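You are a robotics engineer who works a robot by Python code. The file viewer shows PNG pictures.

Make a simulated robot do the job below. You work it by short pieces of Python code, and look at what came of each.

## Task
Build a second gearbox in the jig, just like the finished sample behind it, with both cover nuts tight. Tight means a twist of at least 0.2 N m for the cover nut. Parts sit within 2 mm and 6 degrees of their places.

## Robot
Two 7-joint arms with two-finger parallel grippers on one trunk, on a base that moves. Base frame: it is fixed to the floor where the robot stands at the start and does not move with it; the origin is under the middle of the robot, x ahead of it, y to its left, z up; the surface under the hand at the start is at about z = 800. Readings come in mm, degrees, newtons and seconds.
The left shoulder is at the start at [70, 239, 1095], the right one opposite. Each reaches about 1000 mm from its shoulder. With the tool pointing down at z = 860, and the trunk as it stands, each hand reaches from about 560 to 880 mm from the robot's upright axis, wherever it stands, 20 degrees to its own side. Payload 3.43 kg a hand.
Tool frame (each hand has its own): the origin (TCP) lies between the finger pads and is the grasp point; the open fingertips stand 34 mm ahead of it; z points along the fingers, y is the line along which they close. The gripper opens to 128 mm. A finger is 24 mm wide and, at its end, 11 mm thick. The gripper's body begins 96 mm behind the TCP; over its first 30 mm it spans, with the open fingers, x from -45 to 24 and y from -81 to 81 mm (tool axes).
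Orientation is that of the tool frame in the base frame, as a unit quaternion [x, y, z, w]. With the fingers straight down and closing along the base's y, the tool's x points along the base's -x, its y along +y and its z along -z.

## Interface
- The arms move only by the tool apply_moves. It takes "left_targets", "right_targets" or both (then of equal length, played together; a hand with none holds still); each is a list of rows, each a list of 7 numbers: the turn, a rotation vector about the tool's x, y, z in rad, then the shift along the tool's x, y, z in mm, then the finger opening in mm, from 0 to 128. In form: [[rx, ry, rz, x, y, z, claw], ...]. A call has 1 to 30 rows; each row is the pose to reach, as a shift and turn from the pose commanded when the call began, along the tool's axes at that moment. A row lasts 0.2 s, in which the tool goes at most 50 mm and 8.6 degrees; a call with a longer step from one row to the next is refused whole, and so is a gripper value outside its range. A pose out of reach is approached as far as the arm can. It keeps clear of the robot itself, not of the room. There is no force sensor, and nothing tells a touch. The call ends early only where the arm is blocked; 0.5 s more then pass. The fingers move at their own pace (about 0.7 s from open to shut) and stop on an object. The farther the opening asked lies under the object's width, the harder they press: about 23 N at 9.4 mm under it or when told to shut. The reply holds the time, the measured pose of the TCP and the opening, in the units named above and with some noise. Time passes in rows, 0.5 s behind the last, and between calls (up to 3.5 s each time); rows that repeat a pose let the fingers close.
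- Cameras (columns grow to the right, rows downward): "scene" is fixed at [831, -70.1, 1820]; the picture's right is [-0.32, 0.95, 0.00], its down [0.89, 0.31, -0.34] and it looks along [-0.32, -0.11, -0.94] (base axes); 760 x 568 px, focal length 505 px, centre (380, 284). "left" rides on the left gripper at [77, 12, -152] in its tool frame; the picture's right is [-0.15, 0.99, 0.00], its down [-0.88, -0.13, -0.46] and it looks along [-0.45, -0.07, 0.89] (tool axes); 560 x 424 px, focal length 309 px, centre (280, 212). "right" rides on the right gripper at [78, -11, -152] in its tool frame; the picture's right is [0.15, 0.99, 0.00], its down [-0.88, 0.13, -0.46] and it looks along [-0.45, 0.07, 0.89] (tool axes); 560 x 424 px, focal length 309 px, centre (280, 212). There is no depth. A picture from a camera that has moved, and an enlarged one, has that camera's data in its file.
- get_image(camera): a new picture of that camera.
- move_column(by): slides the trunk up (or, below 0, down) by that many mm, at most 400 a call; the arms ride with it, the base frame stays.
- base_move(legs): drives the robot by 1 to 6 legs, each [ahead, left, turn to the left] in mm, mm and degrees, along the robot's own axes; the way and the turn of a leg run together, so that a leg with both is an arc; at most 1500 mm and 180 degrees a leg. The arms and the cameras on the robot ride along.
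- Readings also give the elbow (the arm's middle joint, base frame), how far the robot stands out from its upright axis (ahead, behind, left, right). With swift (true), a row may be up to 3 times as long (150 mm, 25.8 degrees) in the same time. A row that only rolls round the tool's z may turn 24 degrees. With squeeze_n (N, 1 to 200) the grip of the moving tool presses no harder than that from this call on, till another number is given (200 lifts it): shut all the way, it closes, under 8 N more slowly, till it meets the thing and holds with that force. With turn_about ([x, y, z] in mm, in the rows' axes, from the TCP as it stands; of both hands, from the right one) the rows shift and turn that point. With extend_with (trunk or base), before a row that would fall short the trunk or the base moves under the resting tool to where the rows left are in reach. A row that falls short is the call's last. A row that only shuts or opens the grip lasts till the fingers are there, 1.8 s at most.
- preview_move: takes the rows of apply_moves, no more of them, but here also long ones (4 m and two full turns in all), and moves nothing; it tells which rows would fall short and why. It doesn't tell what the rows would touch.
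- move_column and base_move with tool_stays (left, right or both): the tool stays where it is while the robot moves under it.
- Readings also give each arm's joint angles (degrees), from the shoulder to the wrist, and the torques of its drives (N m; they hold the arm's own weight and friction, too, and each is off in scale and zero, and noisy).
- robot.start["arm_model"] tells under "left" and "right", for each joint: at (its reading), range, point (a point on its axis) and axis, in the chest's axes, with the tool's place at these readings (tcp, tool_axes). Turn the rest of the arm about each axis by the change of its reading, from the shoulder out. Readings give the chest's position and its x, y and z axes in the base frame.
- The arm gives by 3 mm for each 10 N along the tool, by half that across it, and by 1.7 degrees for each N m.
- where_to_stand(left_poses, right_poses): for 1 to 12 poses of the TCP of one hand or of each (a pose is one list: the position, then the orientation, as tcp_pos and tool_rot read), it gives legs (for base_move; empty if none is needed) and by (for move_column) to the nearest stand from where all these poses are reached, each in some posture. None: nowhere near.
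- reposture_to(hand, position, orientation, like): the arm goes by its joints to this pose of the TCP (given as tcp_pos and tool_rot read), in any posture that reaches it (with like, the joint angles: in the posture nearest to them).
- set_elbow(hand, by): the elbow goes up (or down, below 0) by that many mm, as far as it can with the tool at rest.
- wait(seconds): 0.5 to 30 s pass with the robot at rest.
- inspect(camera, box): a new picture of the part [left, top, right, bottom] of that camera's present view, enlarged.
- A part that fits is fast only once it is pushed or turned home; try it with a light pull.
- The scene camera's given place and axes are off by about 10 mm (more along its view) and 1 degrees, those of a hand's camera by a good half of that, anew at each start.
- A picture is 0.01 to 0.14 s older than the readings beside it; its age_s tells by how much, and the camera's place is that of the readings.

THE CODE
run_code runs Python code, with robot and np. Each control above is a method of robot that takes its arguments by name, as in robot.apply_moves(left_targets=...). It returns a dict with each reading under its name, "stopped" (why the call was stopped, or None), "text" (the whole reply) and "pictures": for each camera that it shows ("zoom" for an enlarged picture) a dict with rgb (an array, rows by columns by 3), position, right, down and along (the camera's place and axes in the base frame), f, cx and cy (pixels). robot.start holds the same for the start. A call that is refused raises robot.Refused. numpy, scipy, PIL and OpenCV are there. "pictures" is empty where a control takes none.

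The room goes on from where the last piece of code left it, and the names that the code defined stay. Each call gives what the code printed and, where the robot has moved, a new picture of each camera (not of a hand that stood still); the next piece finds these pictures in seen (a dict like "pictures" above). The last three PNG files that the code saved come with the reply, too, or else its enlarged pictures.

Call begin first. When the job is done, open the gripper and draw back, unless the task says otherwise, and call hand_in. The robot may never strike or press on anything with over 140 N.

Request:
begin()

```text
The code runs in /workdir/runs/start0.
time_s: 0.0
left_tcp_pos: [516.8, -78.7, 1140.1]
left_tool_rot: [0.001, 1.0, 0.0, 0.0]
left_gripper_width: 128.0
left_joint angles: [107.9, 2.8, -68.5, 84.6, -72.9, 112.9, -91.2]
left_joint torques: [27.42, 2.12, 9.64, -4.51, 0.07, 0.19, -0.26]
left_elbow: [474.6, 232.8, 1236.9]
right_tcp_pos: [388.7, -461.1, 1050.5]
right_tool_rot: [0.0, 1.0, 0.001, -0.001]
right_gripper_width: 128.1
right_joint angles: [2.4, 112.6, 14.4, 123.1, -62.1, 90.9, -144.3]
right_joint torques: [6.17, 28.96, 10.3, -2.31, -0.13, 0.07, 0.08]
right_elbow: [94.5, -632.8, 1267.8]
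trunk travel left (down, up): [-575.0, 365.0]
robot x, y, heading: [-1.9, -0.0, 0.3]
stands out: [577.0, 299.0, 309.0, 721.0]
chest position: [3.5, -4.1, 1093.7]
chest axes: [[1.0, 0.0, -0.0032], [0.0, 1.0, 0.0021], [0.0032, -0.0021, 1.0]]
at 0 s; pictures: scene, right, left
```

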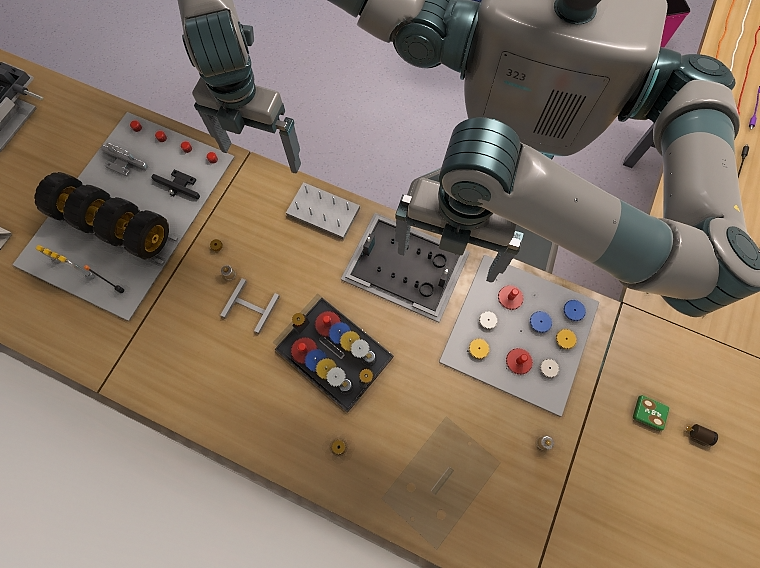

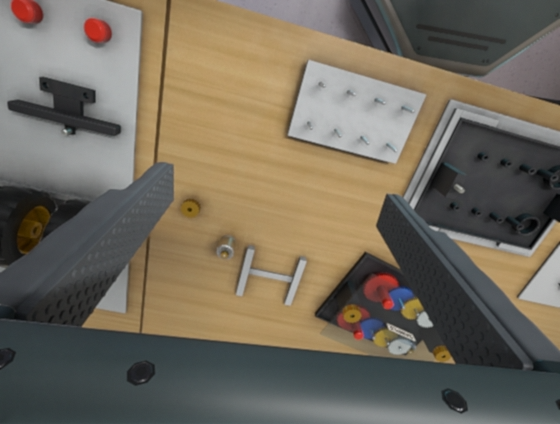

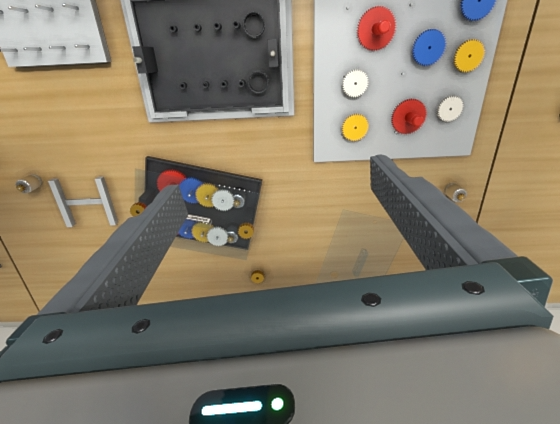

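```python
import os, json
print(os.getcwd(), os.listdir('.'))
print(robot.start.keys())
print(robot.start['arm_model'])
for k,v in robot.start['pictures'].items():
    print(k, {a:b for a,b in v.items() if a!='rgb'})
r1=robot.inspect(camera='scene', box=[265,285,405,420])
r2=robot.inspect(camera='scene', box=[330,200,480,330])
r3=robot.inspect(camera='scene', box=[430,250,610,420])
```

```text
/workdir/runs/start0 ['now.json', '.link', '.new', '.mark', '.shown', 'printed.txt', 'pics']
dict_keys(['stopped', 'text', 'time_s', 'left_tcp_pos', 'left_tool_rot', 'left_gripper_width', 'left_joint angles', 'left_joint torques', 'left_elbow', 'right_tcp_pos', 'right_tool_rot', 'right_gripper_width', 'right_joint angles', 'right_joint torques', 'right_elbow', 'trunk travel left (down, up)', 'robot x, y, heading', 'stands out', 'chest position', 'chest axes', 'pictures', 'arm_model'])
{'left': {'at': [107.94, 2.75, -68.51, 84.65, -72.95, 112.86, -91.23], 'range': [[-66.0, 170.0], [-23.0, 147.0], [-147.0, 147.0], [2.0, 144.0], [-164.0, 164.0], [-115.0, 115.0], [-172.0, 172.0]], 'point': [[66.5, 165.6, 0.2], [66.5, 241.7, 0.1], [188.5, 248.0, 40.0], [470.8, 232.3, 145.0], [503.8, 137.6, 196.2], [507.8, -73.0, 285.7], [508.1, -73.1, 230.7]], 'axis': [[0.0, -1.0, 0.0021], [-0.3111, 0.002, 0.9504], [-0.9493, -0.0487, -0.3106], [0.3062, -0.3678, -0.8781], [-0.0174, 0.92, -0.3914], [0.9998, 0.0213, 0.0057], [-0.0057, 0.003, 1.0]], 'slides': [False, False, False, False, False, False, False], 'tcp': [509.1, -73.7, 49.8], 'tool_axes': [[-1.0, 0.0002, -0.0057], [0.0003, 1.0, -0.003], [0.0057, -0.003, -1.0]]}, 'right': {'at': [2.42, 112.55, 14.42, 123.13, -62.12, 90.91, -144.27], 'range': [[-66.0, 170.0], [-23.0, 147.0], [-147.0, 147.0], [2.0, 144.0], [-164.0, 164.0], [-115.0, 115.0], [-172.0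, 172.0]], 'point': [[66.5, -161.0, 0.9], [66.5, -237.1, 1.1], [64.2, -355.7, 50.6], [90.2, -629.3, 175.0], [194.2, -589.8, 192.4], [379.8, -456.0, 196.7], [380.1, -456.1, 141.7]], 'axis': [[0.0, -1.0, 0.0021], [-0.999, -0.0001, -0.0455], [-0.0175, -0.9227, 0.3851], [-0.2894, 0.3733, 0.8814], [0.811, 0.5847, 0.0187], [-0.5848, 0.8112, -0.005], [0.0051, -0.0025, -1.0]], 'slides': [False, False, False, False, False, False, False], 'tcp': [381.0, -456.6, -39.3], 'tool_axes': [[-1.0, -0.001, -0.0051], [-0.001, 1.0, -0.0025], [0.0051, -0.0025, -1.0]]}}
scene {'position': array([ 831. ,  -70.1, 1820. ]), 'right': array([-0.3245,  0.9459,  0.    ]), 'down': array([ 0.8905,  0.3055, -0.3372]), 'along': array([-0.319 , -0.1094, -0.9414]), 'f': 504.7, 'cx': 380.0, 'cy': 284.0, 'age_s': 0.096}
right {'position': array([ 310.2, -474.3, 1202.8]), 'right': array([-0.1454,  0.9894,  0.0014]), 'down': array([0.8815, 0.1289, 0.4544]), 'along': array([ 0.4494,  0.0672, -0.8908]), 'f': 308.9, 'cx': 280.0, 'cy': 212.0, 'age_s': 0.047}
left {'position': array([ 438.9,  -67. , 1292.5]), 'right': array([1.456e-01, 9.893e-01, 4.000e-04]), 'down': array([ 0.8806, -0.1299,  0.4557]), 'along': array([ 0.4508, -0.066 , -0.8902]), 'f': 308.9, 'cx': 280.0, 'cy': 212.0, 'age_s': 0.049}
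at 0 s; pictures: 002_zoom.png, 003_zoom.png, 004_zoom.png
```

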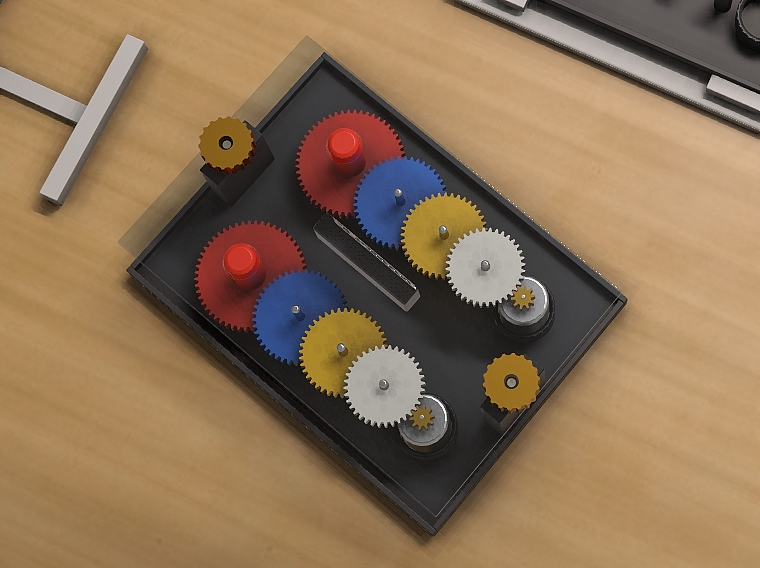

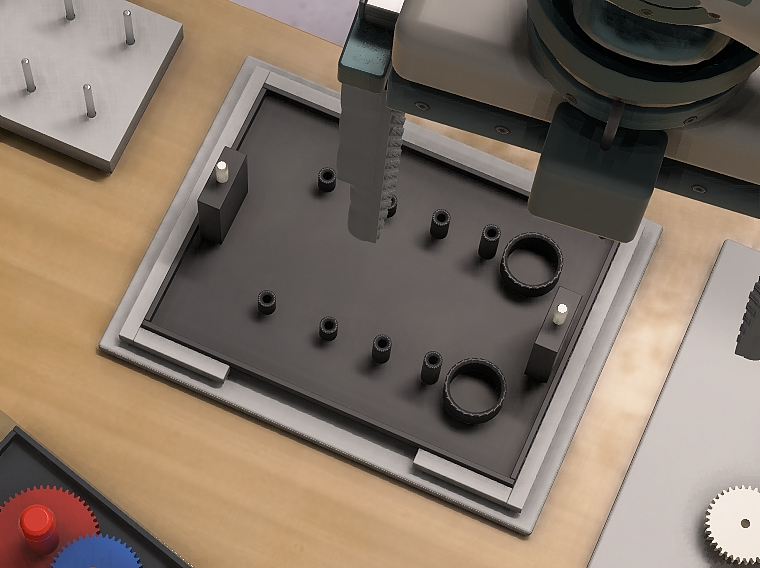

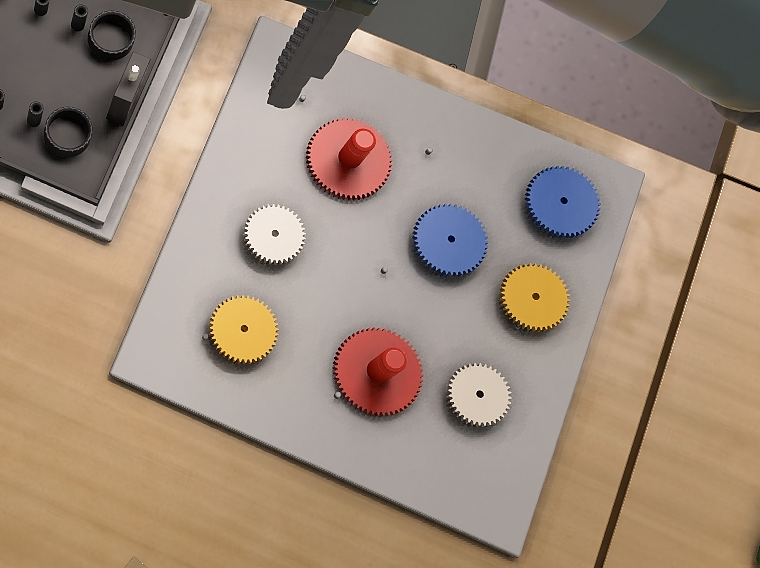

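```python
r1=robot.inspect(camera='scene', box=[190,170,370,345])
r2=robot.inspect(camera='scene', box=[310,400,570,560])
r3=robot.inspect(camera='scene', box=[600,370,740,475])
```

```text
at 0 s; pictures: 005_zoom.png, 006_zoom.png, 007_zoom.png
```

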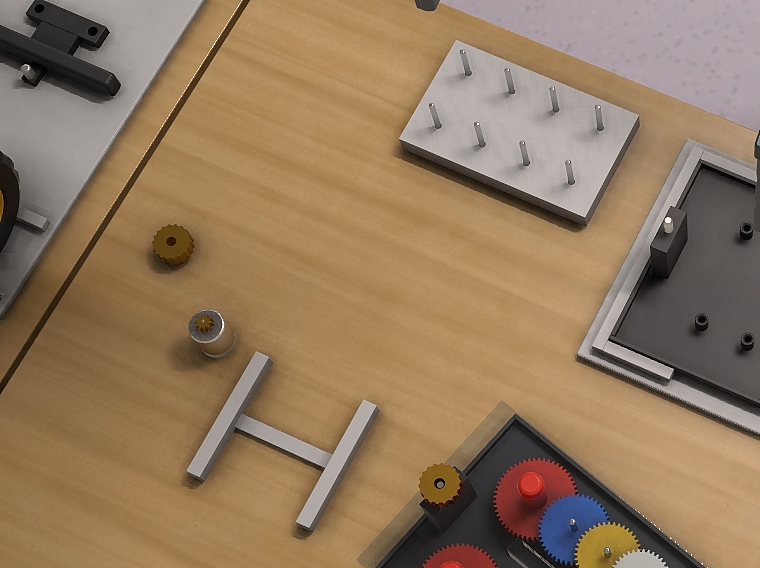

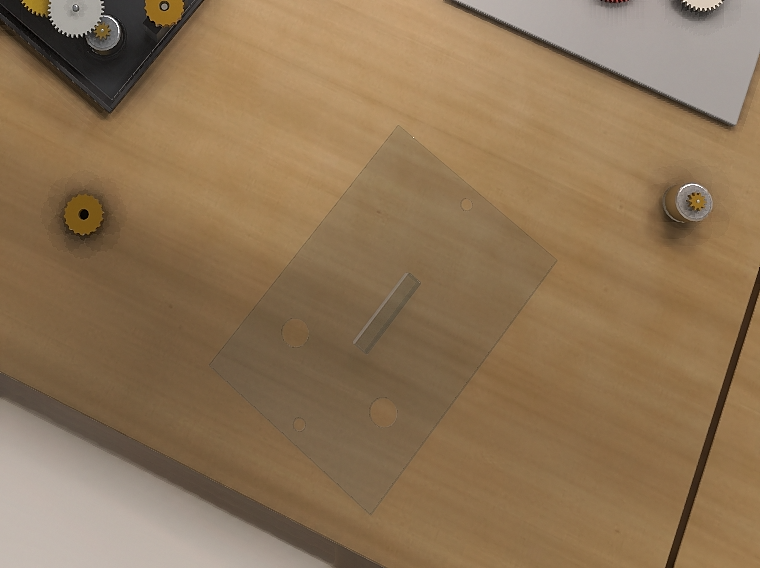

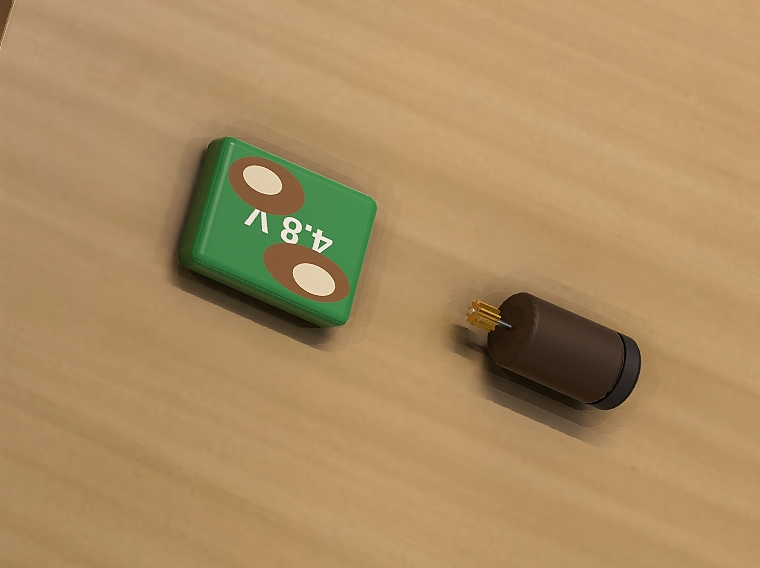

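```python
lib = r'''
import numpy as np, cv2, pickle
from PIL import Image, ImageDraw
from scipy.spatial.transform import Rotation as Rot, Slerp
from scipy.optimize import least_squares
np.set_printoptions(precision=2, suppress=True, linewidth=160)
def ray(p,u,v):
    d=np.array(p['along'])+np.array(p['right'])*(u-p['cx'])/p['f']+np.array(p['down'])*(v-p['cy'])/p['f']
    return np.array(p['position'],float), d/np.linalg.norm(d)
def onz(p,u,v,z):
    o,d=ray(p,u,v); return o+d*(z-o[2])/d[2]
def proj(p,X):
    X=np.asarray(X,float)-p['position']
    z=X@np.array(p['along'])
    return np.stack([p['cx']+p['f']*(X@np.array(p['right']))/z, p['cy']+p['f']*(X@np.array(p['down']))/z],-1)
def tri(obs):
    A=np.zeros((3,3));b=np.zeros(3)
    for p,u,v in obs:
        o,d=ray(p,u,v); M=np.eye(3)-np.outer(d,d); A+=M;b+=M@o
    X=np.linalg.solve(A,b)
    return X,[np.linalg.norm(np.cross(X-ray(p,u,v)[0],ray(p,u,v)[1])) for p,u,v in obs]
def save(name,rgb): Image.fromarray(np.asarray(rgb).astype(np.uint8)).save(name)
'''
open('/workdir/lib0.py','w').write(lib); exec(lib)
S=robot.start['pictures']['scene']
pts={'jig0':(376,214,805),'jig1':(342,280,805),'jig2':(440,321,805),'pinblock':(322,210,812),'nutA':(216,245,812),'motA':(227,272,830),'nutB':(338,447,812),'motB':(546,443,830),'cover':(442,482,803),'sample':(334,352,830),'H':(249,306,808),
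'red1':(511,297,812),'red2':(519,361,812),'blue1':(541,321,812),'blue2':(574,310,812),'yel1':(479,349,812),'yel2':(567,339,812),'wh1':(488,320,812),'wh2':(550,368,812)}
for k,(u,v,z) in pts.items(): print(k,onz(S,u,v,z))
print({a:b for a,b in r1['pictures']['zoom'].items() if a!='rgb'}); print(r1.keys()); print(r1['text'])
r1=robot.inspect(camera='scene', box=[275,295,395,385])
r2=robot.inspect(camera='right', box=[310,240,470,380])
r3=robot.inspect(camera='left', box=[125,150,275,262])
```

```text
jig0 [ 331.87 -250.8   805.  ]
jig1 [ 504.87 -268.01  805.  ]
jig2 [523.92 -43.37 805.  ]
pinblock [ 365.09 -367.2   812.  ]
nutA [ 520.05 -555.05  812.  ]
motA [ 574.53 -497.98  830.  ]
nutB [ 826.78 -155.95  812.  ]
motB [693.8  211.47 830.  ]
cover [821.99  49.86 803.  ]
sample [ 661.01 -225.05  830.  ]
H [ 623.59 -431.67  808.  ]
red1 [427.53  82.66 812.  ]
red2 [554.33 130.64 812.  ]
blue1 [458.28 153.95 812.  ]
blue2 [412.71 213.69 812.  ]
yel1 [556.73  48.11 812.  ]
yel2 [478.37 212.64 812.  ]
wh1 [491.76  49.76 812.  ]
wh2 [547.97 192.69 812.  ]
{'position': array([ 831. ,  -70.1, 1820. ]), 'right': array([-0.32,  0.95,  0.  ]), 'down': array([ 0.89,  0.31, -0.34]), 'along': array([-0.32, -0.11, -0.94]), 'f': 1638.1, 'cx': 704.6, 'cy': 370.0, 'age_s': 0.096}
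dict_keys(['stopped', 'text', '3.25 times; it has an f, cx and cy of its own', 'pictures'])
3.25 times; it has an f, cx and cy of its own
at 0 s; pictures: 008_zoom.png, 009_zoom.png, 010_zoom.png
```

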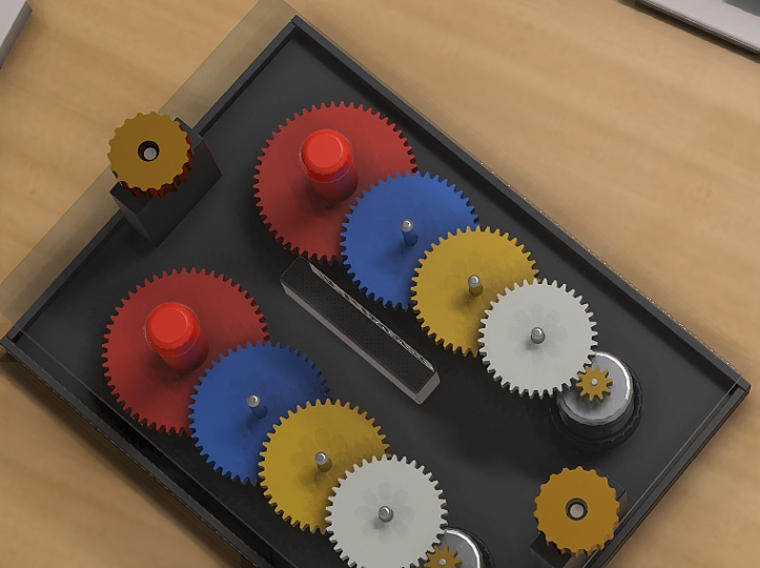

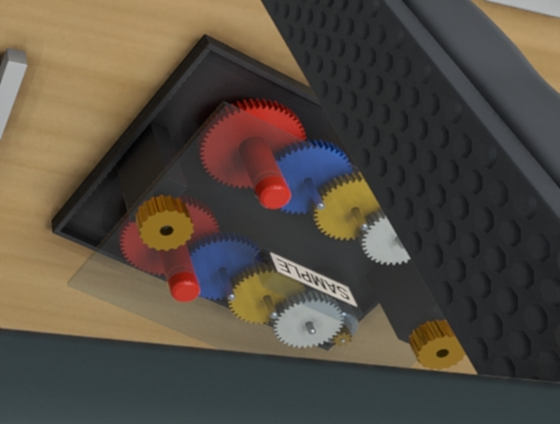

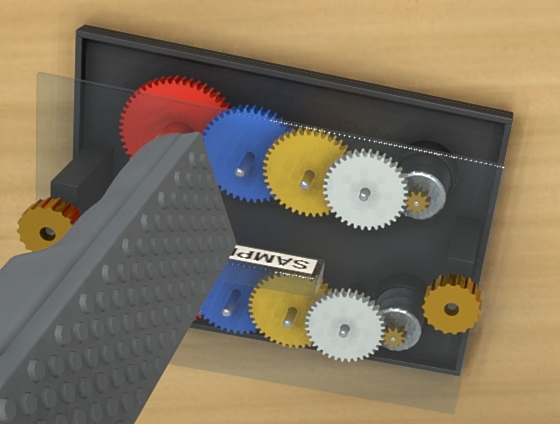

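```python
lib = r'''
AM=robot.start['arm_model']
def fk(hand,q,full=False):
    m=AM[hand]; R=np.eye(3); t=np.zeros(3); pts=[]
    for a0,qq,p,ax in zip(m['at'],q,m['point'],m['axis']):
        p=np.array(p); ax=np.array(ax); ax=ax/np.linalg.norm(ax)
        pts.append(R@p+t)
        Ri=Rot.from_rotvec(ax*np.radians(qq-a0)).as_matrix()
        t=R@(p-Ri@p)+t; R=R@Ri
    P=R@np.array(m['tcp'])+t; Rt=R@np.array(m['tool_axes']).T
    return (P,Rt,pts) if full else (P,Rt)
def Rdown(yaw=0):
    return Rot.from_euler('z',yaw,degrees=True).as_matrix()@np.diag([-1.,1,-1])
def ik(hand,P,R,q0,chest):
    rg=np.array(AM[hand]['range'])
    def res(q):
        p,r=fk(hand,q)
        return np.r_[p+chest-P, 300*Rot.from_matrix(r@R.T).as_rotvec(), 0.003*(q-q0)]
    s=least_squares(res,np.clip(q0,rg[:,0]+2.1,rg[:,1]-2.1),bounds=(rg[:,0]+2,rg[:,1]-2),max_nfev=60)
    return s.x,np.linalg.norm(s.fun[:6])
'''
open('/workdir/lib1.py','w').write(lib); exec(lib)
rs=[robot.wait(seconds=0.5) for i in range(8)]
for k in ['left_tcp_pos','left_tool_rot','right_tcp_pos','left_gripper_width','left_joint angles','robot x, y, heading','chest position','left_joint torques']:
    a=np.array([r[k] for r in rs],float); print(k,a.mean(0),np.round(a.std(0),4).tolist())
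print(rs[-1]['text'])
q=[0,1,0,0]
print(robot.where_to_stand(left_poses=[[410,-80,850]+q,[470,-230,850]+q,[410,214,850]+q,[556,48,850]+q,[410,-80,950]+q], right_poses=[[365,-367,860]+q,[410,-80,860]+q,[470,-230,860]+q,[520,-555,850]+q,[410,-230,950]+q])['text'])
```

```text
left_tcp_pos [ 516.49  -78.33 1140.2 ] [0.0331, 0.0661, 0.0]
left_tool_rot [0. 1. 0. 0.] [0.0, 0.0, 0.0, 0.0]
right_tcp_pos [ 388.6 -461.5 1050.3] [0.0, 0.0, 0.0]
left_gripper_width 128.0 0.0
left_joint angles [107.9   2.8 -68.5  84.7 -72.9 112.9 -91.2] [0.0, 0.0, 0.0, 0.0, 0.0, 0.0, 0.0]
robot x, y, heading [-1.9  0.   0.3] [0.0, 0.0, 0.0]
chest position [   3.5   -4.1 1093.7] [0.0, 0.0, 0.0]
left_joint torques [26.79  2.22  9.42 -4.45 -0.01  0.23 -0.3 ] [0.2118, 0.2852, 0.3123, 0.2431, 0.0536, 0.058, 0.0304]
time_s: 4.1
left_tcp_pos: [516.5, -78.3, 1140.2]
left_tool_rot: [0.001, 1.0, 0.0, 0.0]
left_gripper_width: 128.0
left_joint angles: [107.9, 2.8, -68.5, 84.7, -72.9, 112.9, -91.2]
left_joint torques: [26.73, 2.2, 9.94, -4.49, -0.07, 0.25, -0.28]
left_elbow: [474.1, 228.0, 1237.9]
right_tcp_pos: [388.6, -461.5, 1050.3]
right_tool_rot: [0.0, 1.0, 0.001, -0.001]
right_gripper_width: 128.1
right_joint angles: [2.5, 112.5, 14.4, 123.1, -62.1, 91.0, -144.4]
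right_joint torques: [6.19, 28.65, 9.97, -2.42, -0.13, 0.02, 0.12]
right_elbow: [91.9, -631.7, 1264.3]
trunk travel left (down, up): [-575.0, 365.0]
robot x, y, heading: [-1.9, -0.0, 0.3]
stands out: [577.0, 299.0, 309.0, 721.0]
chest position: [3.5, -4.1, 1093.7]
chest axes: [[1.0, 0.0, -0.0032], [0.0, 1.0, 0.0021], [0.0032, -0.0021, 1.0]]
legs: []
by: 0.0
at 4 s; pictures: scene
```

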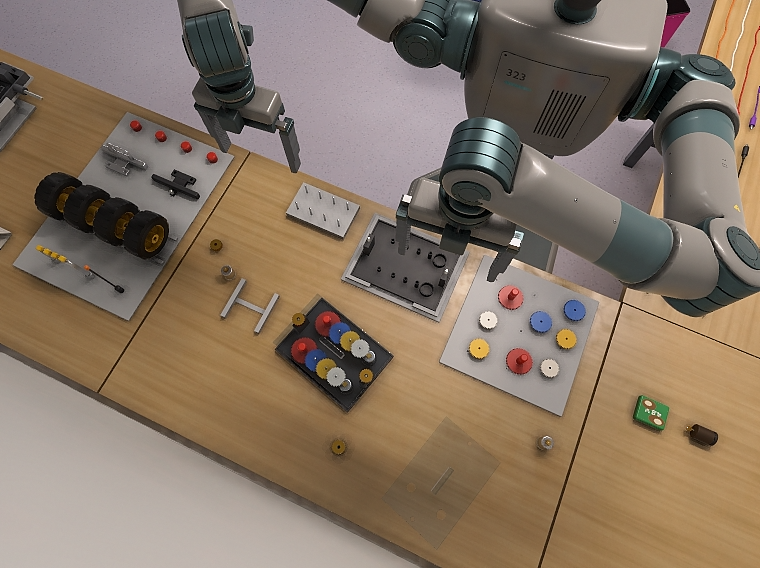

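```python
chest=np.array([3.5,-4.1,1093.7])
ql=np.array(rs[-1]['left_joint angles']); qr=np.array(rs[-1]['right_joint angles'])
print(fk('left',ql)[0]+chest, fk('right',qr)[0]+chest)
def test(hand,P,yaws,dz=0):
    q0=ql if hand=='left' else qr
    c=chest+[0,0,dz]
    q,e=ik(hand,np.array(P,float),Rdown(0),q0,c)
    print(hand,P,'yaw0',np.round(q),round(e,1),'elbow',np.round(fk(hand,q,True)[2][3]+c))
for dz in [0,100,200]:
    print('dz',dz)
    for P in [[400,-80,850],[470,-230,850],[410,214,850],[556,48,850],[400,-80,950],[694,211,860],[822,50,850],[827,-156,840]]: test('left',P,[0],dz)
    for P in [[340,-367,860],[400,-80,860],[470,-230,860],[520,-555,850],[400,-230,950],[827,-156,840],[822,50,850]]: test('right',P,[0],dz)
```

```text
[ 512.48  -77.28 1143.26] [ 384.3  -460.94 1054.63]
dz 0
left [400, -80, 850] yaw0 [ 82.   5. -84. 118. -94.  98. -68.] 0.0 elbow [ 496.  241. 1042.]
left [470, -230, 850] yaw0 [ 86. -13. -87.  84. -94.  93. -83.] 0.0 elbow [ 479.  108. 1070.]
left [410, 214, 850] yaw0 [ 79.  50. -78. 139. -92.  97. -92.] 0.0 elbow [ 364.  546. 1043.]
left [556, 48, 850] yaw0 [ 83.  23. -82. 105. -95.  97. -98.] 0.0 elbow [ 475.  374. 1050.]
left [400, -80, 950] yaw0 [ 92.   4. -77. 116. -82. 101. -67.] 0.0 elbow [ 499.  237. 1120.]
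left [694, 211, 860] yaw0 [  86.   33.  -83.   82.  -94.   95. -131.] 0.0 elbow [ 448.  441. 1071.]
left [822, 50, 850] yaw0 [  89.  -10.  -84.   10.  -96.   89. -160.] 5.8 elbow [ 487.  134. 1089.]
left [827, -156, 840] yaw0 [  88.  -21.  -90.   14.  -92.   81. -145.] 67.9 elbow [ 458.   54. 1083.]
right [340, -367, 860] yaw0 [ -25.  124.    6.  142.  -84.   52. -121.] 19.5 elbow [ 204. -593. 1303.]
right [400, -80, 860] yaw0 [-64. 145.  63. 138. -85.  60. -83.] 59.0 elbow [ 407. -463. 1244.]
right [470, -230, 860] yaw0 [ -50.  145.   36.  128.  -78.   50. -107.] 0.0 elbow [ 364. -472. 1307.]
right [520, -555, 850] yaw0 [ -40.  116.   18.   99.  -72.   63. -162.] 0.0 elbow [ 221. -621. 1229.]
right [400, -230, 950] yaw0 [ -37.  139.   41.  139.  -67.   58. -106.] 0.0 elbow [ 291. -503. 1354.]
right [827, -156, 840] yaw0 [ -64.  145.   49.   89.  -69.   50. -137.] 171.3 elbow [ 407. -466. 1237.]
right [822, 50, 850] yaw0 [ -64.  145.   57.  101.  -75.   44. -121.] 282.2 elbow [ 407. -464. 1241.]
dz 100
left [400, -80, 850] yaw0 [  73.    6.  -92.  115. -106.   94.  -71.] 0.0 elbow [ 482.  248. 1072.]
left [470, -230, 850] yaw0 [  78.  -13.  -94.   82. -101.   87.  -84.] 0.0 elbow [ 470.  107. 1108.]
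left [410, 214, 850] yaw0 [  71.   50.  -88.  136. -108.   90.  -95.] 0.0 elbow [ 352.  547. 1096.]
left [556, 48, 850] yaw0 [  76.   23.  -89.  103. -103.   89. -100.] 0.0 elbow [ 466.  374. 1099.]
left [400, -80, 950] yaw0 [ 82.   5. -84. 118. -94.  98. -68.] 0.0 elbow [ 496.  241. 1142.]
left [694, 211, 860] yaw0 [  79.   32.  -87.   80.  -99.   86. -132.] 0.0 elbow [ 444.  437. 1125.]
left [822, 50, 850] yaw0 [  81.  -10.  -86.   10.  -97.   81. -160.] 11.7 elbow [ 483.  135. 1134.]
left [827, -156, 840] yaw0 [  80.  -21.  -90.   13.  -97.   74. -145.] 74.6 elbow [ 453.   54. 1130.]
right [340, -367, 860] yaw0 [ -47.  145.   -6.  142. -128.   23.  -80.] 7.1 elbow [ 346. -490. 1411.]
right [400, -80, 860] yaw0 [-64. 145.  46. 139. -98.  46. -81.] 99.9 elbow [ 407. -467. 1336.]
right [470, -230, 860] yaw0 [-64. 145.  35. 127. -95.  46. -97.] 4.0 elbow [ 406. -471. 1331.]
right [520, -555, 850] yaw0 [  30.   65.  -26.   97. -110.   99. -163.] 0.0 elbow [ 192. -625. 1045.]
right [400, -230, 950] yaw0 [-51. 142.  37. 141. -88.  51. -93.] 0.0 elbow [ 356. -490. 1398.]
right [827, -156, 840] yaw0 [ -64.  145.   40.   94.  -70.   39. -135.] 209.4 elbow [ 407. -469. 1333.]
right [822, 50, 850] yaw0 [ -64.  145.   49.  104.  -78.   36. -120.] 315.7 elbow [ 407. -466. 1337.]
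dz 200
left [400, -80, 850] yaw0 [  66.    6.  -99.  109. -116.   88.  -75.] 0.0 elbow [ 459.  252. 1113.]
left [470, -230, 850] yaw0 [  69.  -14.  -99.   75. -108.   81.  -88.] 0.0 elbow [ 450.  102. 1147.]
left [410, 214, 850] yaw0 [  64.   49.  -97.  129. -120.   81.  -97.] 0.0 elbow [ 344.  538. 1156.]
left [556, 48, 850] yaw0 [  70.   22.  -94.   97. -110.   81. -102.] 0.0 elbow [ 455.  364. 1150.]
left [400, -80, 950] yaw0 [  73.    6.  -92.  115. -106.   94.  -71.] 0.0 elbow [ 482.  248. 1172.]
left [694, 211, 860] yaw0 [  73.   30.  -91.   73. -102.   77. -135.] 0.0 elbow [ 441.  420. 1178.]
left [822, 50, 850] yaw0 [  74.   -9.  -87.   10.  -99.   72. -160.] 27.7 elbow [ 472.  137. 1181.]
left [827, -156, 840] yaw0 [  73.  -21.  -89.   12. -101.   66. -145.] 90.9 elbow [ 441.   53. 1180.]
right [340, -367, 860] yaw0 [ -64.  140.    0.  136. -146.   29.  -67.] 11.9 elbow [ 381. -514. 1412.]
right [400, -80, 860] yaw0 [ -64.  145.   33.  138. -110.   35.  -80.] 157.4 elbow [ 406. -472. 1430.]
right [470, -230, 860] yaw0 [ -64.  145.   22.  126. -105.   31.  -94.] 72.5 elbow [ 405. -476. 1426.]
right [520, -555, 850] yaw0 [  24.   61.  -28.   91. -116.   89. -166.] 0.0 elbow [ 187. -608. 1104.]
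right [400, -230, 950] yaw0 [ -64.  145.   32.  138. -108.   46.  -81.] 5.0 elbow [ 406. -473. 1430.]
right [827, -156, 840] yaw0 [ -64.  145.   33.   98.  -73.   30. -133.] 261.7 elbow [ 406. -472. 1430.]
right [822, 50, 850] yaw0 [ -64.  145.   42.  106.  -81.   29. -118.] 361.4 elbow [ 407. -469. 1434.]
at 4 s; pictures: none, as the robot has not moved
```

```python
import time
lib = r'''
LAST={}
GRIP={'left':128.,'right':128.}
def upd(r):
    for k,v in r.items():
        if k!='pictures': LAST[k]=v
    return r
def pose(h):
    return np.array(LAST[h+'_tcp_pos'],float), Rot.from_quat(LAST[h+'_tool_rot']).as_matrix()
def yawof(R): return np.degrees(np.arctan2(-R[1,0],-R[0,0]))
def tiltof(R): return np.degrees(R[:2,2])
def st(h):
    P,R=pose(h); print(h,'P',P,'yaw %.1f'%yawof(R),'lean',tiltof(R),'w',LAST[h+'_gripper_width'],'q',LAST[h+'_joint angles'],'stop',LAST.get('stopped'))
def rows_call(h,rows,**kw):
    r=robot.apply_moves(**{h+'_targets':[[float(x) for x in row] for row in rows]},**kw); upd(r)
    GRIP[h]=rows[-1][6]
    if r['stopped']: print('STOPPED',r['stopped'])
    return r
def path(h,wps,step=35.,astep=7.,hold=1,claw=None,**kw):
    """wps: list of (P,R) absolute; deltas are taken from the measured pose"""
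    P0,R0=pose(h); c=GRIP[h] if claw is None else claw
    seq=[]; Pa,Ra=P0,R0
    for P,R in wps:
        P=np.array(P,float); R=Ra if R is None else R
        rv=Rot.from_matrix(Ra.T@R).as_rotvec()
        n=max(1,int(np.ceil(np.linalg.norm(P-Pa)/step)),int(np.ceil(np.degrees(np.linalg.norm(rv))/astep)))
        for i in range(1,n+1):
            s=i/n; seq.append((Pa+(P-Pa)*s,Ra@Rot.from_rotvec(rv*s).as_matrix()))
        Pa,Ra=P,R
    seq+= [seq[-1]]*hold
    r=None
    while seq:
        ch,seq=seq[:30],seq[30:]
        rows=[list(Rot.from_matrix(R0.T@R).as_rotvec())+list(R0.T@(P-P0))+[c] for P,R in ch]
        r=rows_call(h,rows,**kw)
        if r['stopped']: break
        P0,R0=ch[-1]
    return r
def goto(h,P,R=None,**kw): return path(h,[(P,R)],**kw)
def grip(h,w,n=1,**kw): return rows_call(h,[[0,0,0,0,0,0,w]]*n,**kw)
def img(cam): return robot.get_image(camera=cam)['pictures'][cam]
def zoom(cam,box): return robot.inspect(camera=cam,box=[float(b) for b in box])['pictures']['zoom']
'''
open('/workdir/lib2.py','w').write(lib); exec(lib)
upd(rs[-1])
r=goto('left',[450,-150,930],Rdown(0)); st('left'); print(r['text'])
```

```text
left P [ 448.5 -148.   931.3] yaw -0.1 lean [0. 0.] w 128.0 q [100.7, -2.3, -89.5, 100.7, -79.6, 88.1, -77.1] stop None
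time_s: 6.7
left_tcp_pos: [448.5, -148.0, 931.3]
left_tool_rot: [0.001, 1.0, 0.0, 0.0]
left_gripper_width: 128.0
left_joint angles: [100.7, -2.3, -89.5, 100.7, -79.6, 88.1, -77.1]
left_joint torques: [25.94, 1.73, 10.93, -4.53, 0.04, 0.32, -0.2]
left_elbow: [490.1, 192.1, 1174.7]
right_tcp_pos: [388.6, -461.5, 1050.3]
right_tool_rot: [0.0, 1.0, 0.001, -0.001]
right_gripper_width: 128.1
right_joint angles: [2.4, 112.6, 14.4, 123.0, -62.0, 91.0, -144.4]
right_joint torques: [6.26, 27.77, 10.23, -2.35, -0.12, 0.11, 0.07]
right_elbow: [91.9, -631.7, 1264.3]
left joints allow a turn about the tool's z of: [90.0, -270.0]
trunk travel left (down, up): [-575.0, 365.0]
robot x, y, heading: [-1.9, -0.0, 0.3]
stands out: [564.0, 299.0, 299.0, 721.0]
chest position: [2.2, -2.0, 1094.1]
chest axes: [[1.0, 0.0, -0.0031], [0.0, 1.0, 0.0023], [0.0031, -0.0023, 1.0]]
at 7 s; pictures: scene, left
```

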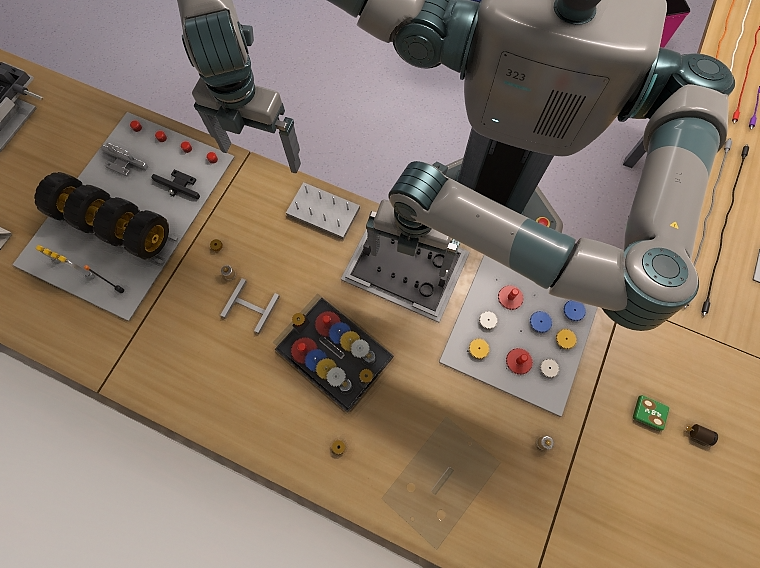

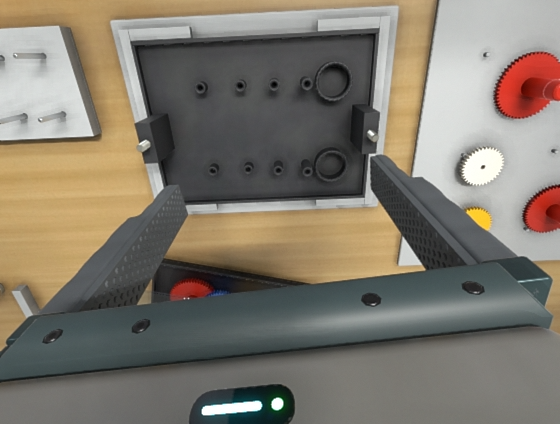

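```python
for i in range(3):
    upd(robot.wait(seconds=0.5)); st('left'); print(LAST['chest position'])
for i in range(2):
    r=goto('left',[450,-150,930],Rdown(0)); st('left'); print(LAST['chest position'])
z1=zoom('left',[125,20,395,225])
z2=zoom('left',[260,50,380,140])
print({a:b for a,b in z1.items() if a!='rgb'})
```

```text
left P [ 448.4 -148.   931.5] yaw -0.1 lean [0. 0.] w 128.0 q [100.7, -2.3, -89.5, 100.7, -79.6, 88.1, -77.1] stop None
[2.2, -2.1, 1094.1]
left P [ 448.4 -148.   931.5] yaw -0.1 lean [0. 0.] w 128.0 q [100.7, -2.3, -89.5, 100.7, -79.6, 88.1, -77.1] stop None
[2.2, -2.1, 1094.1]
left P [ 448.4 -148.   931.4] yaw -0.1 lean [0. 0.] w 128.0 q [100.7, -2.3, -89.5, 100.7, -79.6, 88.1, -77.1] stop None
[2.2, -2.1, 1094.1]
left P [ 450.3 -151.2  929.8] yaw -0.1 lean [0. 0.] w 128.0 q [100.6, -2.6, -89.6, 100.1, -79.6, 88.1, -77.5] stop None
[2.2, -2.1, 1094.1]
left P [ 449.8 -149.6  929.9] yaw -0.1 lean [0. 0.] w 128.0 q [100.6, -2.5, -89.5, 100.3, -79.6, 88.1, -77.4] stop None
[2.2, -2.1, 1094.1]
{'position': array([ 372.8, -137.5, 1082.1]), 'right': array([0.15, 0.99, 0.  ]), 'down': array([ 0.88, -0.13,  0.45]), 'along': array([ 0.45, -0.06, -0.89]), 'f': 638.8, 'cx': 321.4, 'cy': 397.1, 'age_s': 0.028}
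at 9 s; pictures: scene, 028_zoom.png, 029_zoom.png
```

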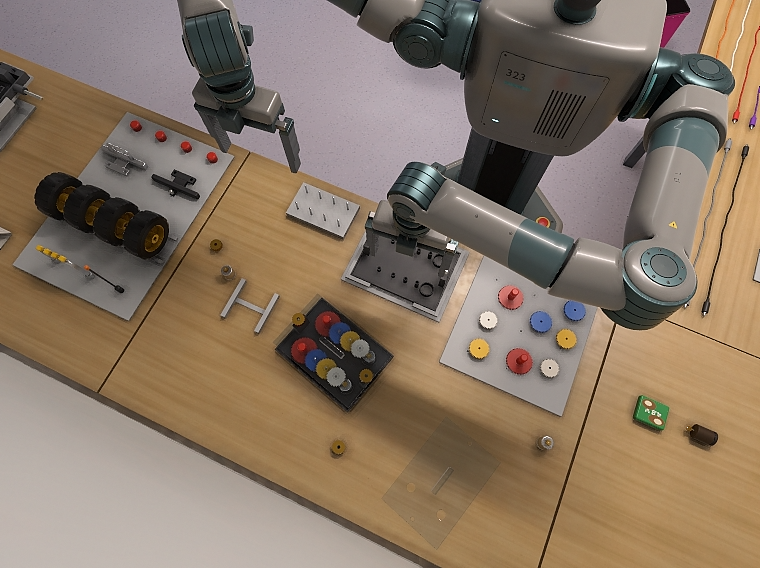

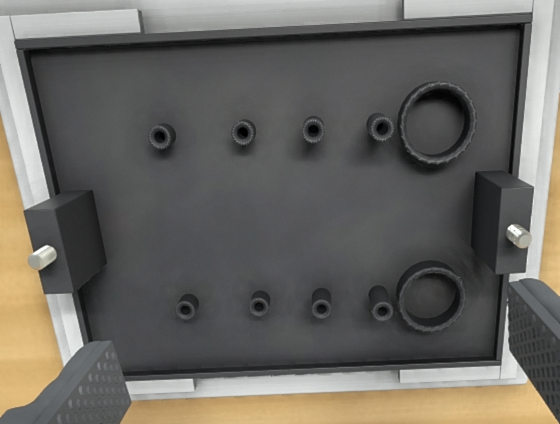

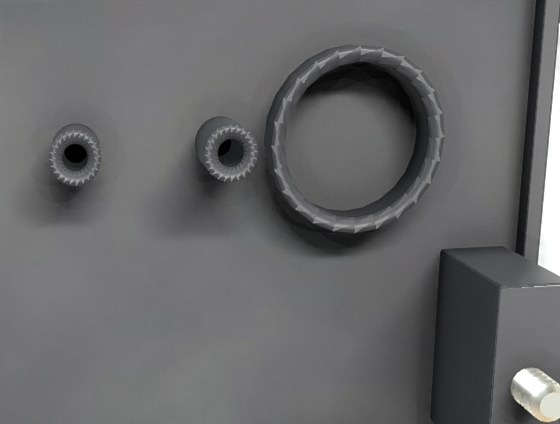

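```python
r=goto('left',[500,130,940],Rdown(0)); st('left')
z1=zoom('left',[130,0,430,226])
p=img('left'); print(p['position'],np.round(p['right'],5).tolist(),np.round(z1['right'],5).tolist(), p['f'])
```

```text
left P [498.  127.4 941. ] yaw 0.3 lean [-0.23  0.11] w 128.0 q [100.3, 35.3, -89.0, 119.8, -79.2, 91.9, -94.8] stop None
[ 421.   138.5 1093.2] [0.139, 0.9902, 0.0025] [0.139, 0.9902, 0.0025] 308.9
at 12 s; pictures: scene, left, 032_zoom.png
```

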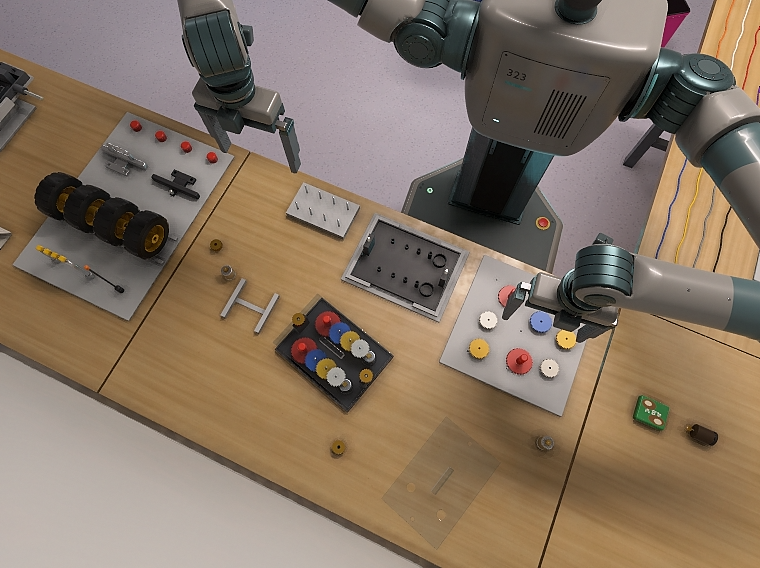

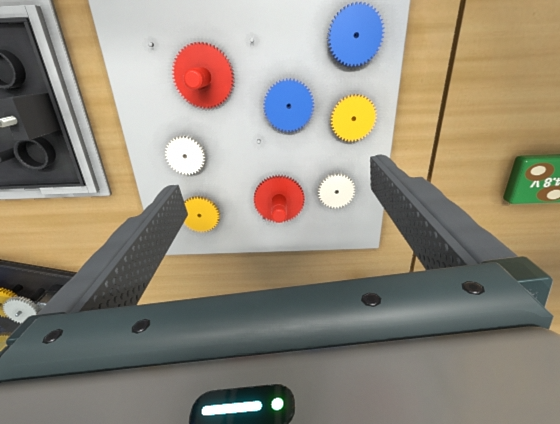

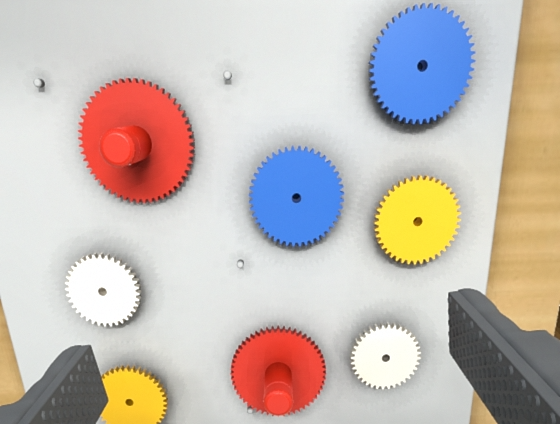

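```python
lib = r'''
from scipy import ndimage as ndi
def nrm(p):
    """camera pose as (C, Rc) with columns right, down, along"""
    M=np.array([p['right'],p['down'],p['along']],float).T
    U,_,Vt=np.linalg.svd(M); return np.array(p['position'],float),U@Vt
def zoom_at(cam,u,v,k=6.):
    W,H=(760,568) if cam=='scene' else (560,424)
    w,h=W/k,H/k
    l=min(max(u-w/2,0),W-w); t=min(max(v-h/2,0),H-h)
    return zoom(cam,[l,t,l+w,t+h])
def dark_blob(z,u,v,rad,amin,amax):
    g=z['rgb'].astype(float).max(2); g=ndi.gaussian_filter(g,0.8)
    H,W=g.shape; yy,xx=np.mgrid[:H,:W]; m=(xx-u)**2+(yy-v)**2<rad**2
    if m.sum()<50: return None
    bg=np.median(g[m]); best=None
    lab,n=ndi.label((g<bg*0.78)&m)
    for i in range(1,n+1):
        b=ndi.binary_fill_holes(lab==i); a=b.sum()
        if not amin<a<amax: continue
        ring=ndi.binary_dilation(b,iterations=6)&~ndi.binary_dilation(b,iterations=3)
        if (ring&~m).any() or g[ring].min()<0.8*bg: continue
        cs,_=cv2.findContours(b.astype(np.uint8),cv2.RETR_EXTERNAL,cv2.CHAIN_APPROX_NONE)
        (cx,cy),(A,B),an=cv2.fitEllipse(cs[0])
        if min(A,B)/max(A,B)<0.55: continue
        d=np.hypot(cx-u,cy-v)
        if best is None or d<best[0]: best=(d,cx+.5,cy+.5,A,B)
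    return None if best is None else best[1:]
'''
open('/workdir/lib3.py','w').write(lib); exec(lib)
p=img('left')
GP={'wh1':(185,156),'yel1':(199,214),'blue1':(289,106),'blue2':(356,35),'yel2':(353,118),'wh2':(337,191)}
GP={k:onz(p,u,v,815) for k,(u,v) in GP.items()}; print(GP)
OBS=[]; VIEWS=[]
def collect(h,pts,pf=None):
    p=img(h); vi=len(VIEWS); VIEWS.append((p,pose(h)))
    out=[]
    for k,X in pts.items():
        u,v=proj(p,X)
        if not(12<u<548 and 12<v<290): continue
        z=zoom_at(h,u,v); uz,vz=proj(z,X); sc=z['f']/np.linalg.norm(X-p['position'])
        b=dark_blob(z,uz,vz,13*sc,2*sc*sc,40*sc*sc)
        if b is None: continue
        OBS.append((h,vi,k,nrm(z),(b[0]-z['cx'])/z['f'],(b[1]-z['cy'])/z['f']))
        out.append((k,round(b[0]-uz),round(b[1]-vz),round(max(b[2:])/sc,2)))
    print(vi,out)
collect('left',GP)
for P,yaw in [([520,130,930],-35),([500,150,930],40),([500,150,930],85)]:
    goto('left',P,Rdown(yaw),hold=3); st('left'); collect('left',GP)
```

```text
{'wh1': array([491.27,  40.66, 815.  ]), 'yel1': array([551.83,  37.99, 815.  ]), 'blue1': array([460.87, 141.41, 815.  ]), 'blue2': array([415.51, 200.03, 815.  ]), 'yel2': array([478.64, 195.63, 815.  ]), 'wh2': array([546.1 , 177.86, 815.  ])}
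0 [('wh1', -1, 1, np.float64(4.66)), ('yel1', 2, 9, np.float64(4.46)), ('blue1', -1, 1, np.float64(4.81)), ('blue2', 2, 1, np.float64(5.99)), ('yel2', 5, 4, np.float64(4.74)), ('wh2', -2, 5, np.float64(4.44))]
left P [521.2 131.5 928.9] yaw -35.2 lean [-0.14 -0.07] w 128.0 q [97.7, 35.3, -88.5, 116.4, -81.9, 92.4, -133.5] stop None
1 [('wh1', -5, 6, np.float64(4.52)), ('yel1', 3, 11, np.float64(4.36)), ('blue1', -5, 4, np.float64(5.1)), ('yel2', 3, 3, np.float64(5.4)), ('wh2', -2, 9, np.float64(4.7))]
left P [499.6 150.2 930.2] yaw 40.5 lean [ 0.76 -0.08] w 128.0 q [101.4, 38.8, -92.0, 121.5, -80.5, 89.4, -57.0] stop None
2 [('wh1', 5, 19, np.float64(5.56)), ('yel1', 2, 25, np.float64(5.36)), ('blue1', 1, 17, np.float64(4.73)), ('blue2', 1, 20, np.float64(5.31)), ('yel2', 3, 21, np.float64(4.24)), ('wh2', -2, 16, np.float64(4.32))]
left P [499.3 151.  930.7] yaw 84.8 lean [-0.57 -0.06] w 128.0 q [103.2, 38.5, -94.5, 120.4, -78.8, 88.0, -13.8] stop None
3 [('blue1', -10, 27, np.float64(4.6)), ('yel2', -11, 29, np.float64(4.17)), ('wh2', -10, 23, np.float64(4.42))]
at 19 s; pictures: scene, left, 062_zoom.png, 063_zoom.png, 064_zoom.png
```

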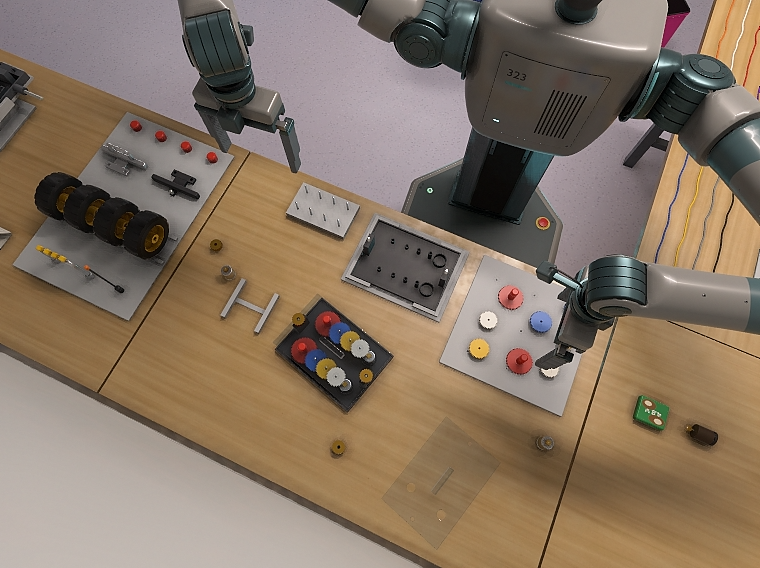

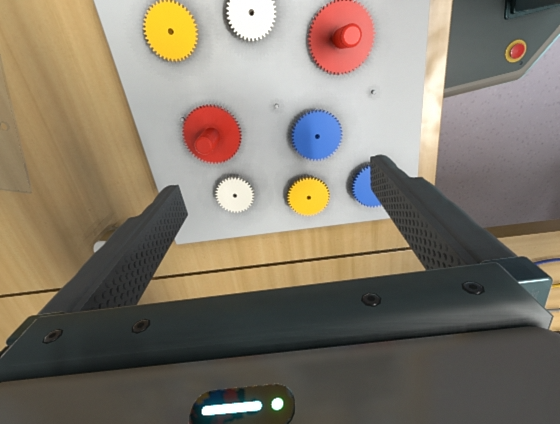

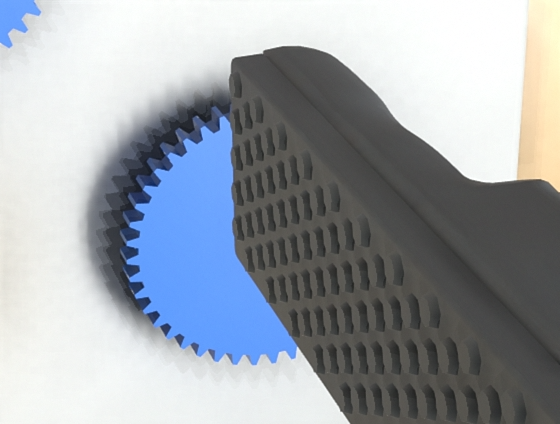

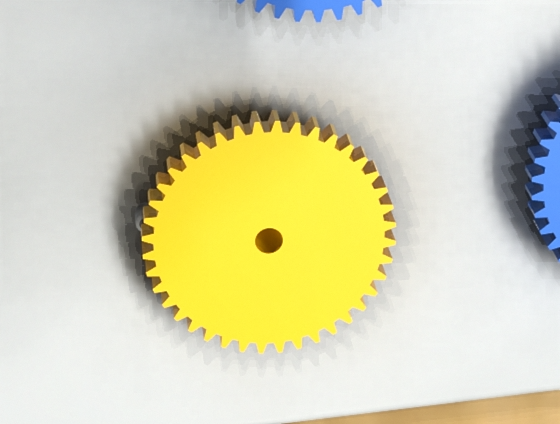

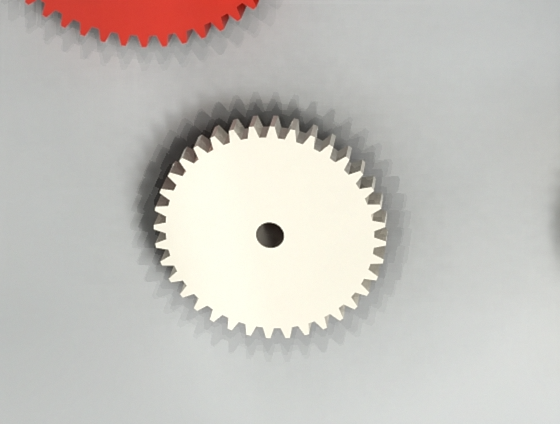

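```python
def Rt(yaw,lx=0,ly=0):
    # lean about tool y (ly) and tool x (lx), degrees
    return Rdown(yaw)@Rot.from_euler('yx',[ly,lx],degrees=True).as_matrix()
for P,R in [([490,130,930],Rt(130)),([480,130,930],Rt(175)),([490,130,1000],Rt(130)),([500,130,940],Rt(90,0,-20)),([500,130,940],Rt(45,15,0)),([520,110,935],Rt(0,-12,-15)),([520,160,920],Rt(0))]:
    goto('left',P,R,hold=3); st('left'); collect('left',GP)
lib=r'''
CAL={'left':np.zeros(6),'right':np.zeros(6),'scene':np.zeros(6)}
def corr(CR,c):
    C,R=CR; return C+R@c[:3], R@Rot.from_rotvec(np.radians(c[3:6])).as_matrix()
def fix(p,cam):
    C,R=corr(nrm(p),CAL[cam]); q=dict(p); q.update(position=C,right=R[:,0],down=R[:,1],along=R[:,2]); return q
'''
open('/workdir/lib4.py','w').write(lib); exec(lib)
def ba(h,obs,P0,verbose=True):
    keys=sorted({o[2] for o in obs}); x0=np.r_[CAL[h],np.concatenate([P0[k] for k in keys])]
    def res(x):
        out=[]
        for _,vi,k,CR,a,b in obs:
            C,R=corr(CR,x[:6]); X=R.T@(x[6+3*keys.index(k):9+3*keys.index(k)]-C)
            out+=[X[0]-a*X[2],X[1]-b*X[2]]
        return np.r_[out,x[:3]*0.02,x[3:6]*0.1]
    s=least_squares(res,x0,loss='soft_l1',f_scale=0.3)
    e=s.fun[:-6].reshape(-1,2)
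    cov=np.linalg.inv(s.jac.T@s.jac)*np.mean(e**2)
    if verbose:
        print('cal',s.x[:6],'sd',np.sqrt(np.diag(cov))[:6],'rms',np.sqrt(np.mean(e**2)))
        for vi in sorted({o[1] for o in obs}):
            m=[o[1]==vi for o in obs]; print(vi,e[m].mean(0),e[m].std(0),sum(m))
    return s.x[:6],{k:s.x[6+3*i:9+3*i] for i,k in enumerate(keys)}
c,GP2=ba('left',OBS,GP); print(GP2)
```

```text
left P [490.5 130.4 929.7] yaw 130.0 lean [-0.01  0.26] w 128.0 q [106.4, 35.4, -98.0, 121.6, -77.9, 84.5, 34.7] stop None
4 [('wh1', -37, 31, np.float64(5.5)), ('blue1', -29, 23, np.float64(4.37)), ('blue2', -28, 22, np.float64(4.42)), ('yel2', -33, 24, np.float64(4.3)), ('wh2', -31, 21, np.float64(4.64))]
left P [479.9 129.1 929.7] yaw 174.6 lean [-0.11  0.01] w 128.0 q [108.8, 35.4, -100.9, 123.5, -77.2, 81.9, 80.4] stop None
5 [('wh1', -42, 15, np.float64(4.96)), ('yel1', -50, 6, np.float64(6.03)), ('blue1', -36, 15, np.float64(4.39)), ('blue2', -35, 14, np.float64(4.42)), ('yel2', -42, 13, np.float64(4.51)), ('wh2', -41, 13, np.float64(5.33))]
left P [490.1 131.6 999.8] yaw 130.5 lean [ 0. -0.] w 128.0 q [111.3, 35.6, -92.8, 118.7, -70.4, 90.1, 33.2] stop None
6 [('wh1', -26, 29, np.float64(5.3)), ('yel1', -35, 28, np.float64(5.96)), ('blue1', -21, 25, np.float64(4.39)), ('blue2', -21, 24, np.float64(4.26)), ('yel2', -25, 26, np.float64(4.26)), ('wh2', -24, 23, np.float64(4.63))]
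left P [498.8 130.5 939. ] yaw 89.9 lean [ 0.17 19.47] w 128.0 q [109.3, 23.5, -102.4, 115.6, -76.6, 98.4, -1.4] stop None
7 [('blue1', -23, 37, np.float64(4.66)), ('blue2', -24, 33, np.float64(4.73)), ('yel2', -23, 35, np.float64(4.3)), ('wh2', -21, 32, np.float64(4.44))]
left P [500.7 129.  941.6] yaw 44.9 lean [ 10.64 -10.6 ] w 128.0 q [102.6, 42.8, -91.6, 129.0, -88.8, 78.2, -48.1] stop None
8 [('wh1', -15, 15, np.float64(5.16)), ('yel1', -17, 22, np.float64(4.72)), ('blue1', -14, 13, np.float64(4.88)), ('blue2', -14, 16, np.float64(6.05)), ('wh2', -15, 14, np.float64(4.44))]
left P [519.8 109.6 933.7] yaw -3.1 lean [14.84 11.45] w 128.0 q [107.7, 25.8, -99.8, 123.3, -91.7, 93.1, -85.6] stop None
9 [('yel1', -2, 22, np.float64(4.74)), ('blue1', -11, 20, np.float64(5.55)), ('yel2', -7, 23, np.float64(5.48)), ('wh2', -11, 18, np.float64(4.56))]
left P [519.3 158.2 919.9] yaw -0.0 lean [-0.11  0.  ] w 128.0 q [102.3, 38.9, -95.6, 117.7, -80.7, 87.4, -101.7] stop None
10 [('wh1', 2, -5, np.float64(5.16)), ('blue1', 3, -7, np.float64(5.11)), ('yel2', 11, -4, np.float64(4.82)), ('wh2', 4, -1, np.float64(4.37))]
cal [ 4.07  4.53 -9.7   0.57 -0.45  1.07] sd [1.41 1.32 1.48 0.23 0.27 0.3 ] rms 0.5615505618216894
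0 [-0.04  0.04] [0.1  0.11] 6
1 [-0.22 -1.28] [0.02 0.11] 5
2 [-0.19  0.43] [0.09 0.04] 6
3 [-0.92  0.2 ] [0.02 0.05] 3
4 [ 0.64 -0.14] [0.06 0.09] 5
5 [-0.04  0.04] [0.16 0.07] 6
6 [-0.    0.08] [0.1  0.28] 6
7 [ 0.22 -0.27] [0.19 0.1 ] 4
8 [-0.07 -0.09] [0.09 0.03] 5
9 [ 0.81 -0.2 ] [0.12 0.04] 4
10 [0.17 1.88] [0.31 0.18] 4
{'blue1': array([459.65, 145.36, 816.8 ]), 'blue2': array([414.2 , 207.43, 816.33]), 'wh1': array([488.95,  40.88, 816.54]), 'wh2': array([548.97, 181.07, 816.4 ]), 'yel1': array([552.98,  36.84, 816.21]), 'yel2': array([479.74, 201.83, 816.47])}
at 33 s; pictures: scene, left, 114_zoom.png, 115_zoom.png, 116_zoom.png
```

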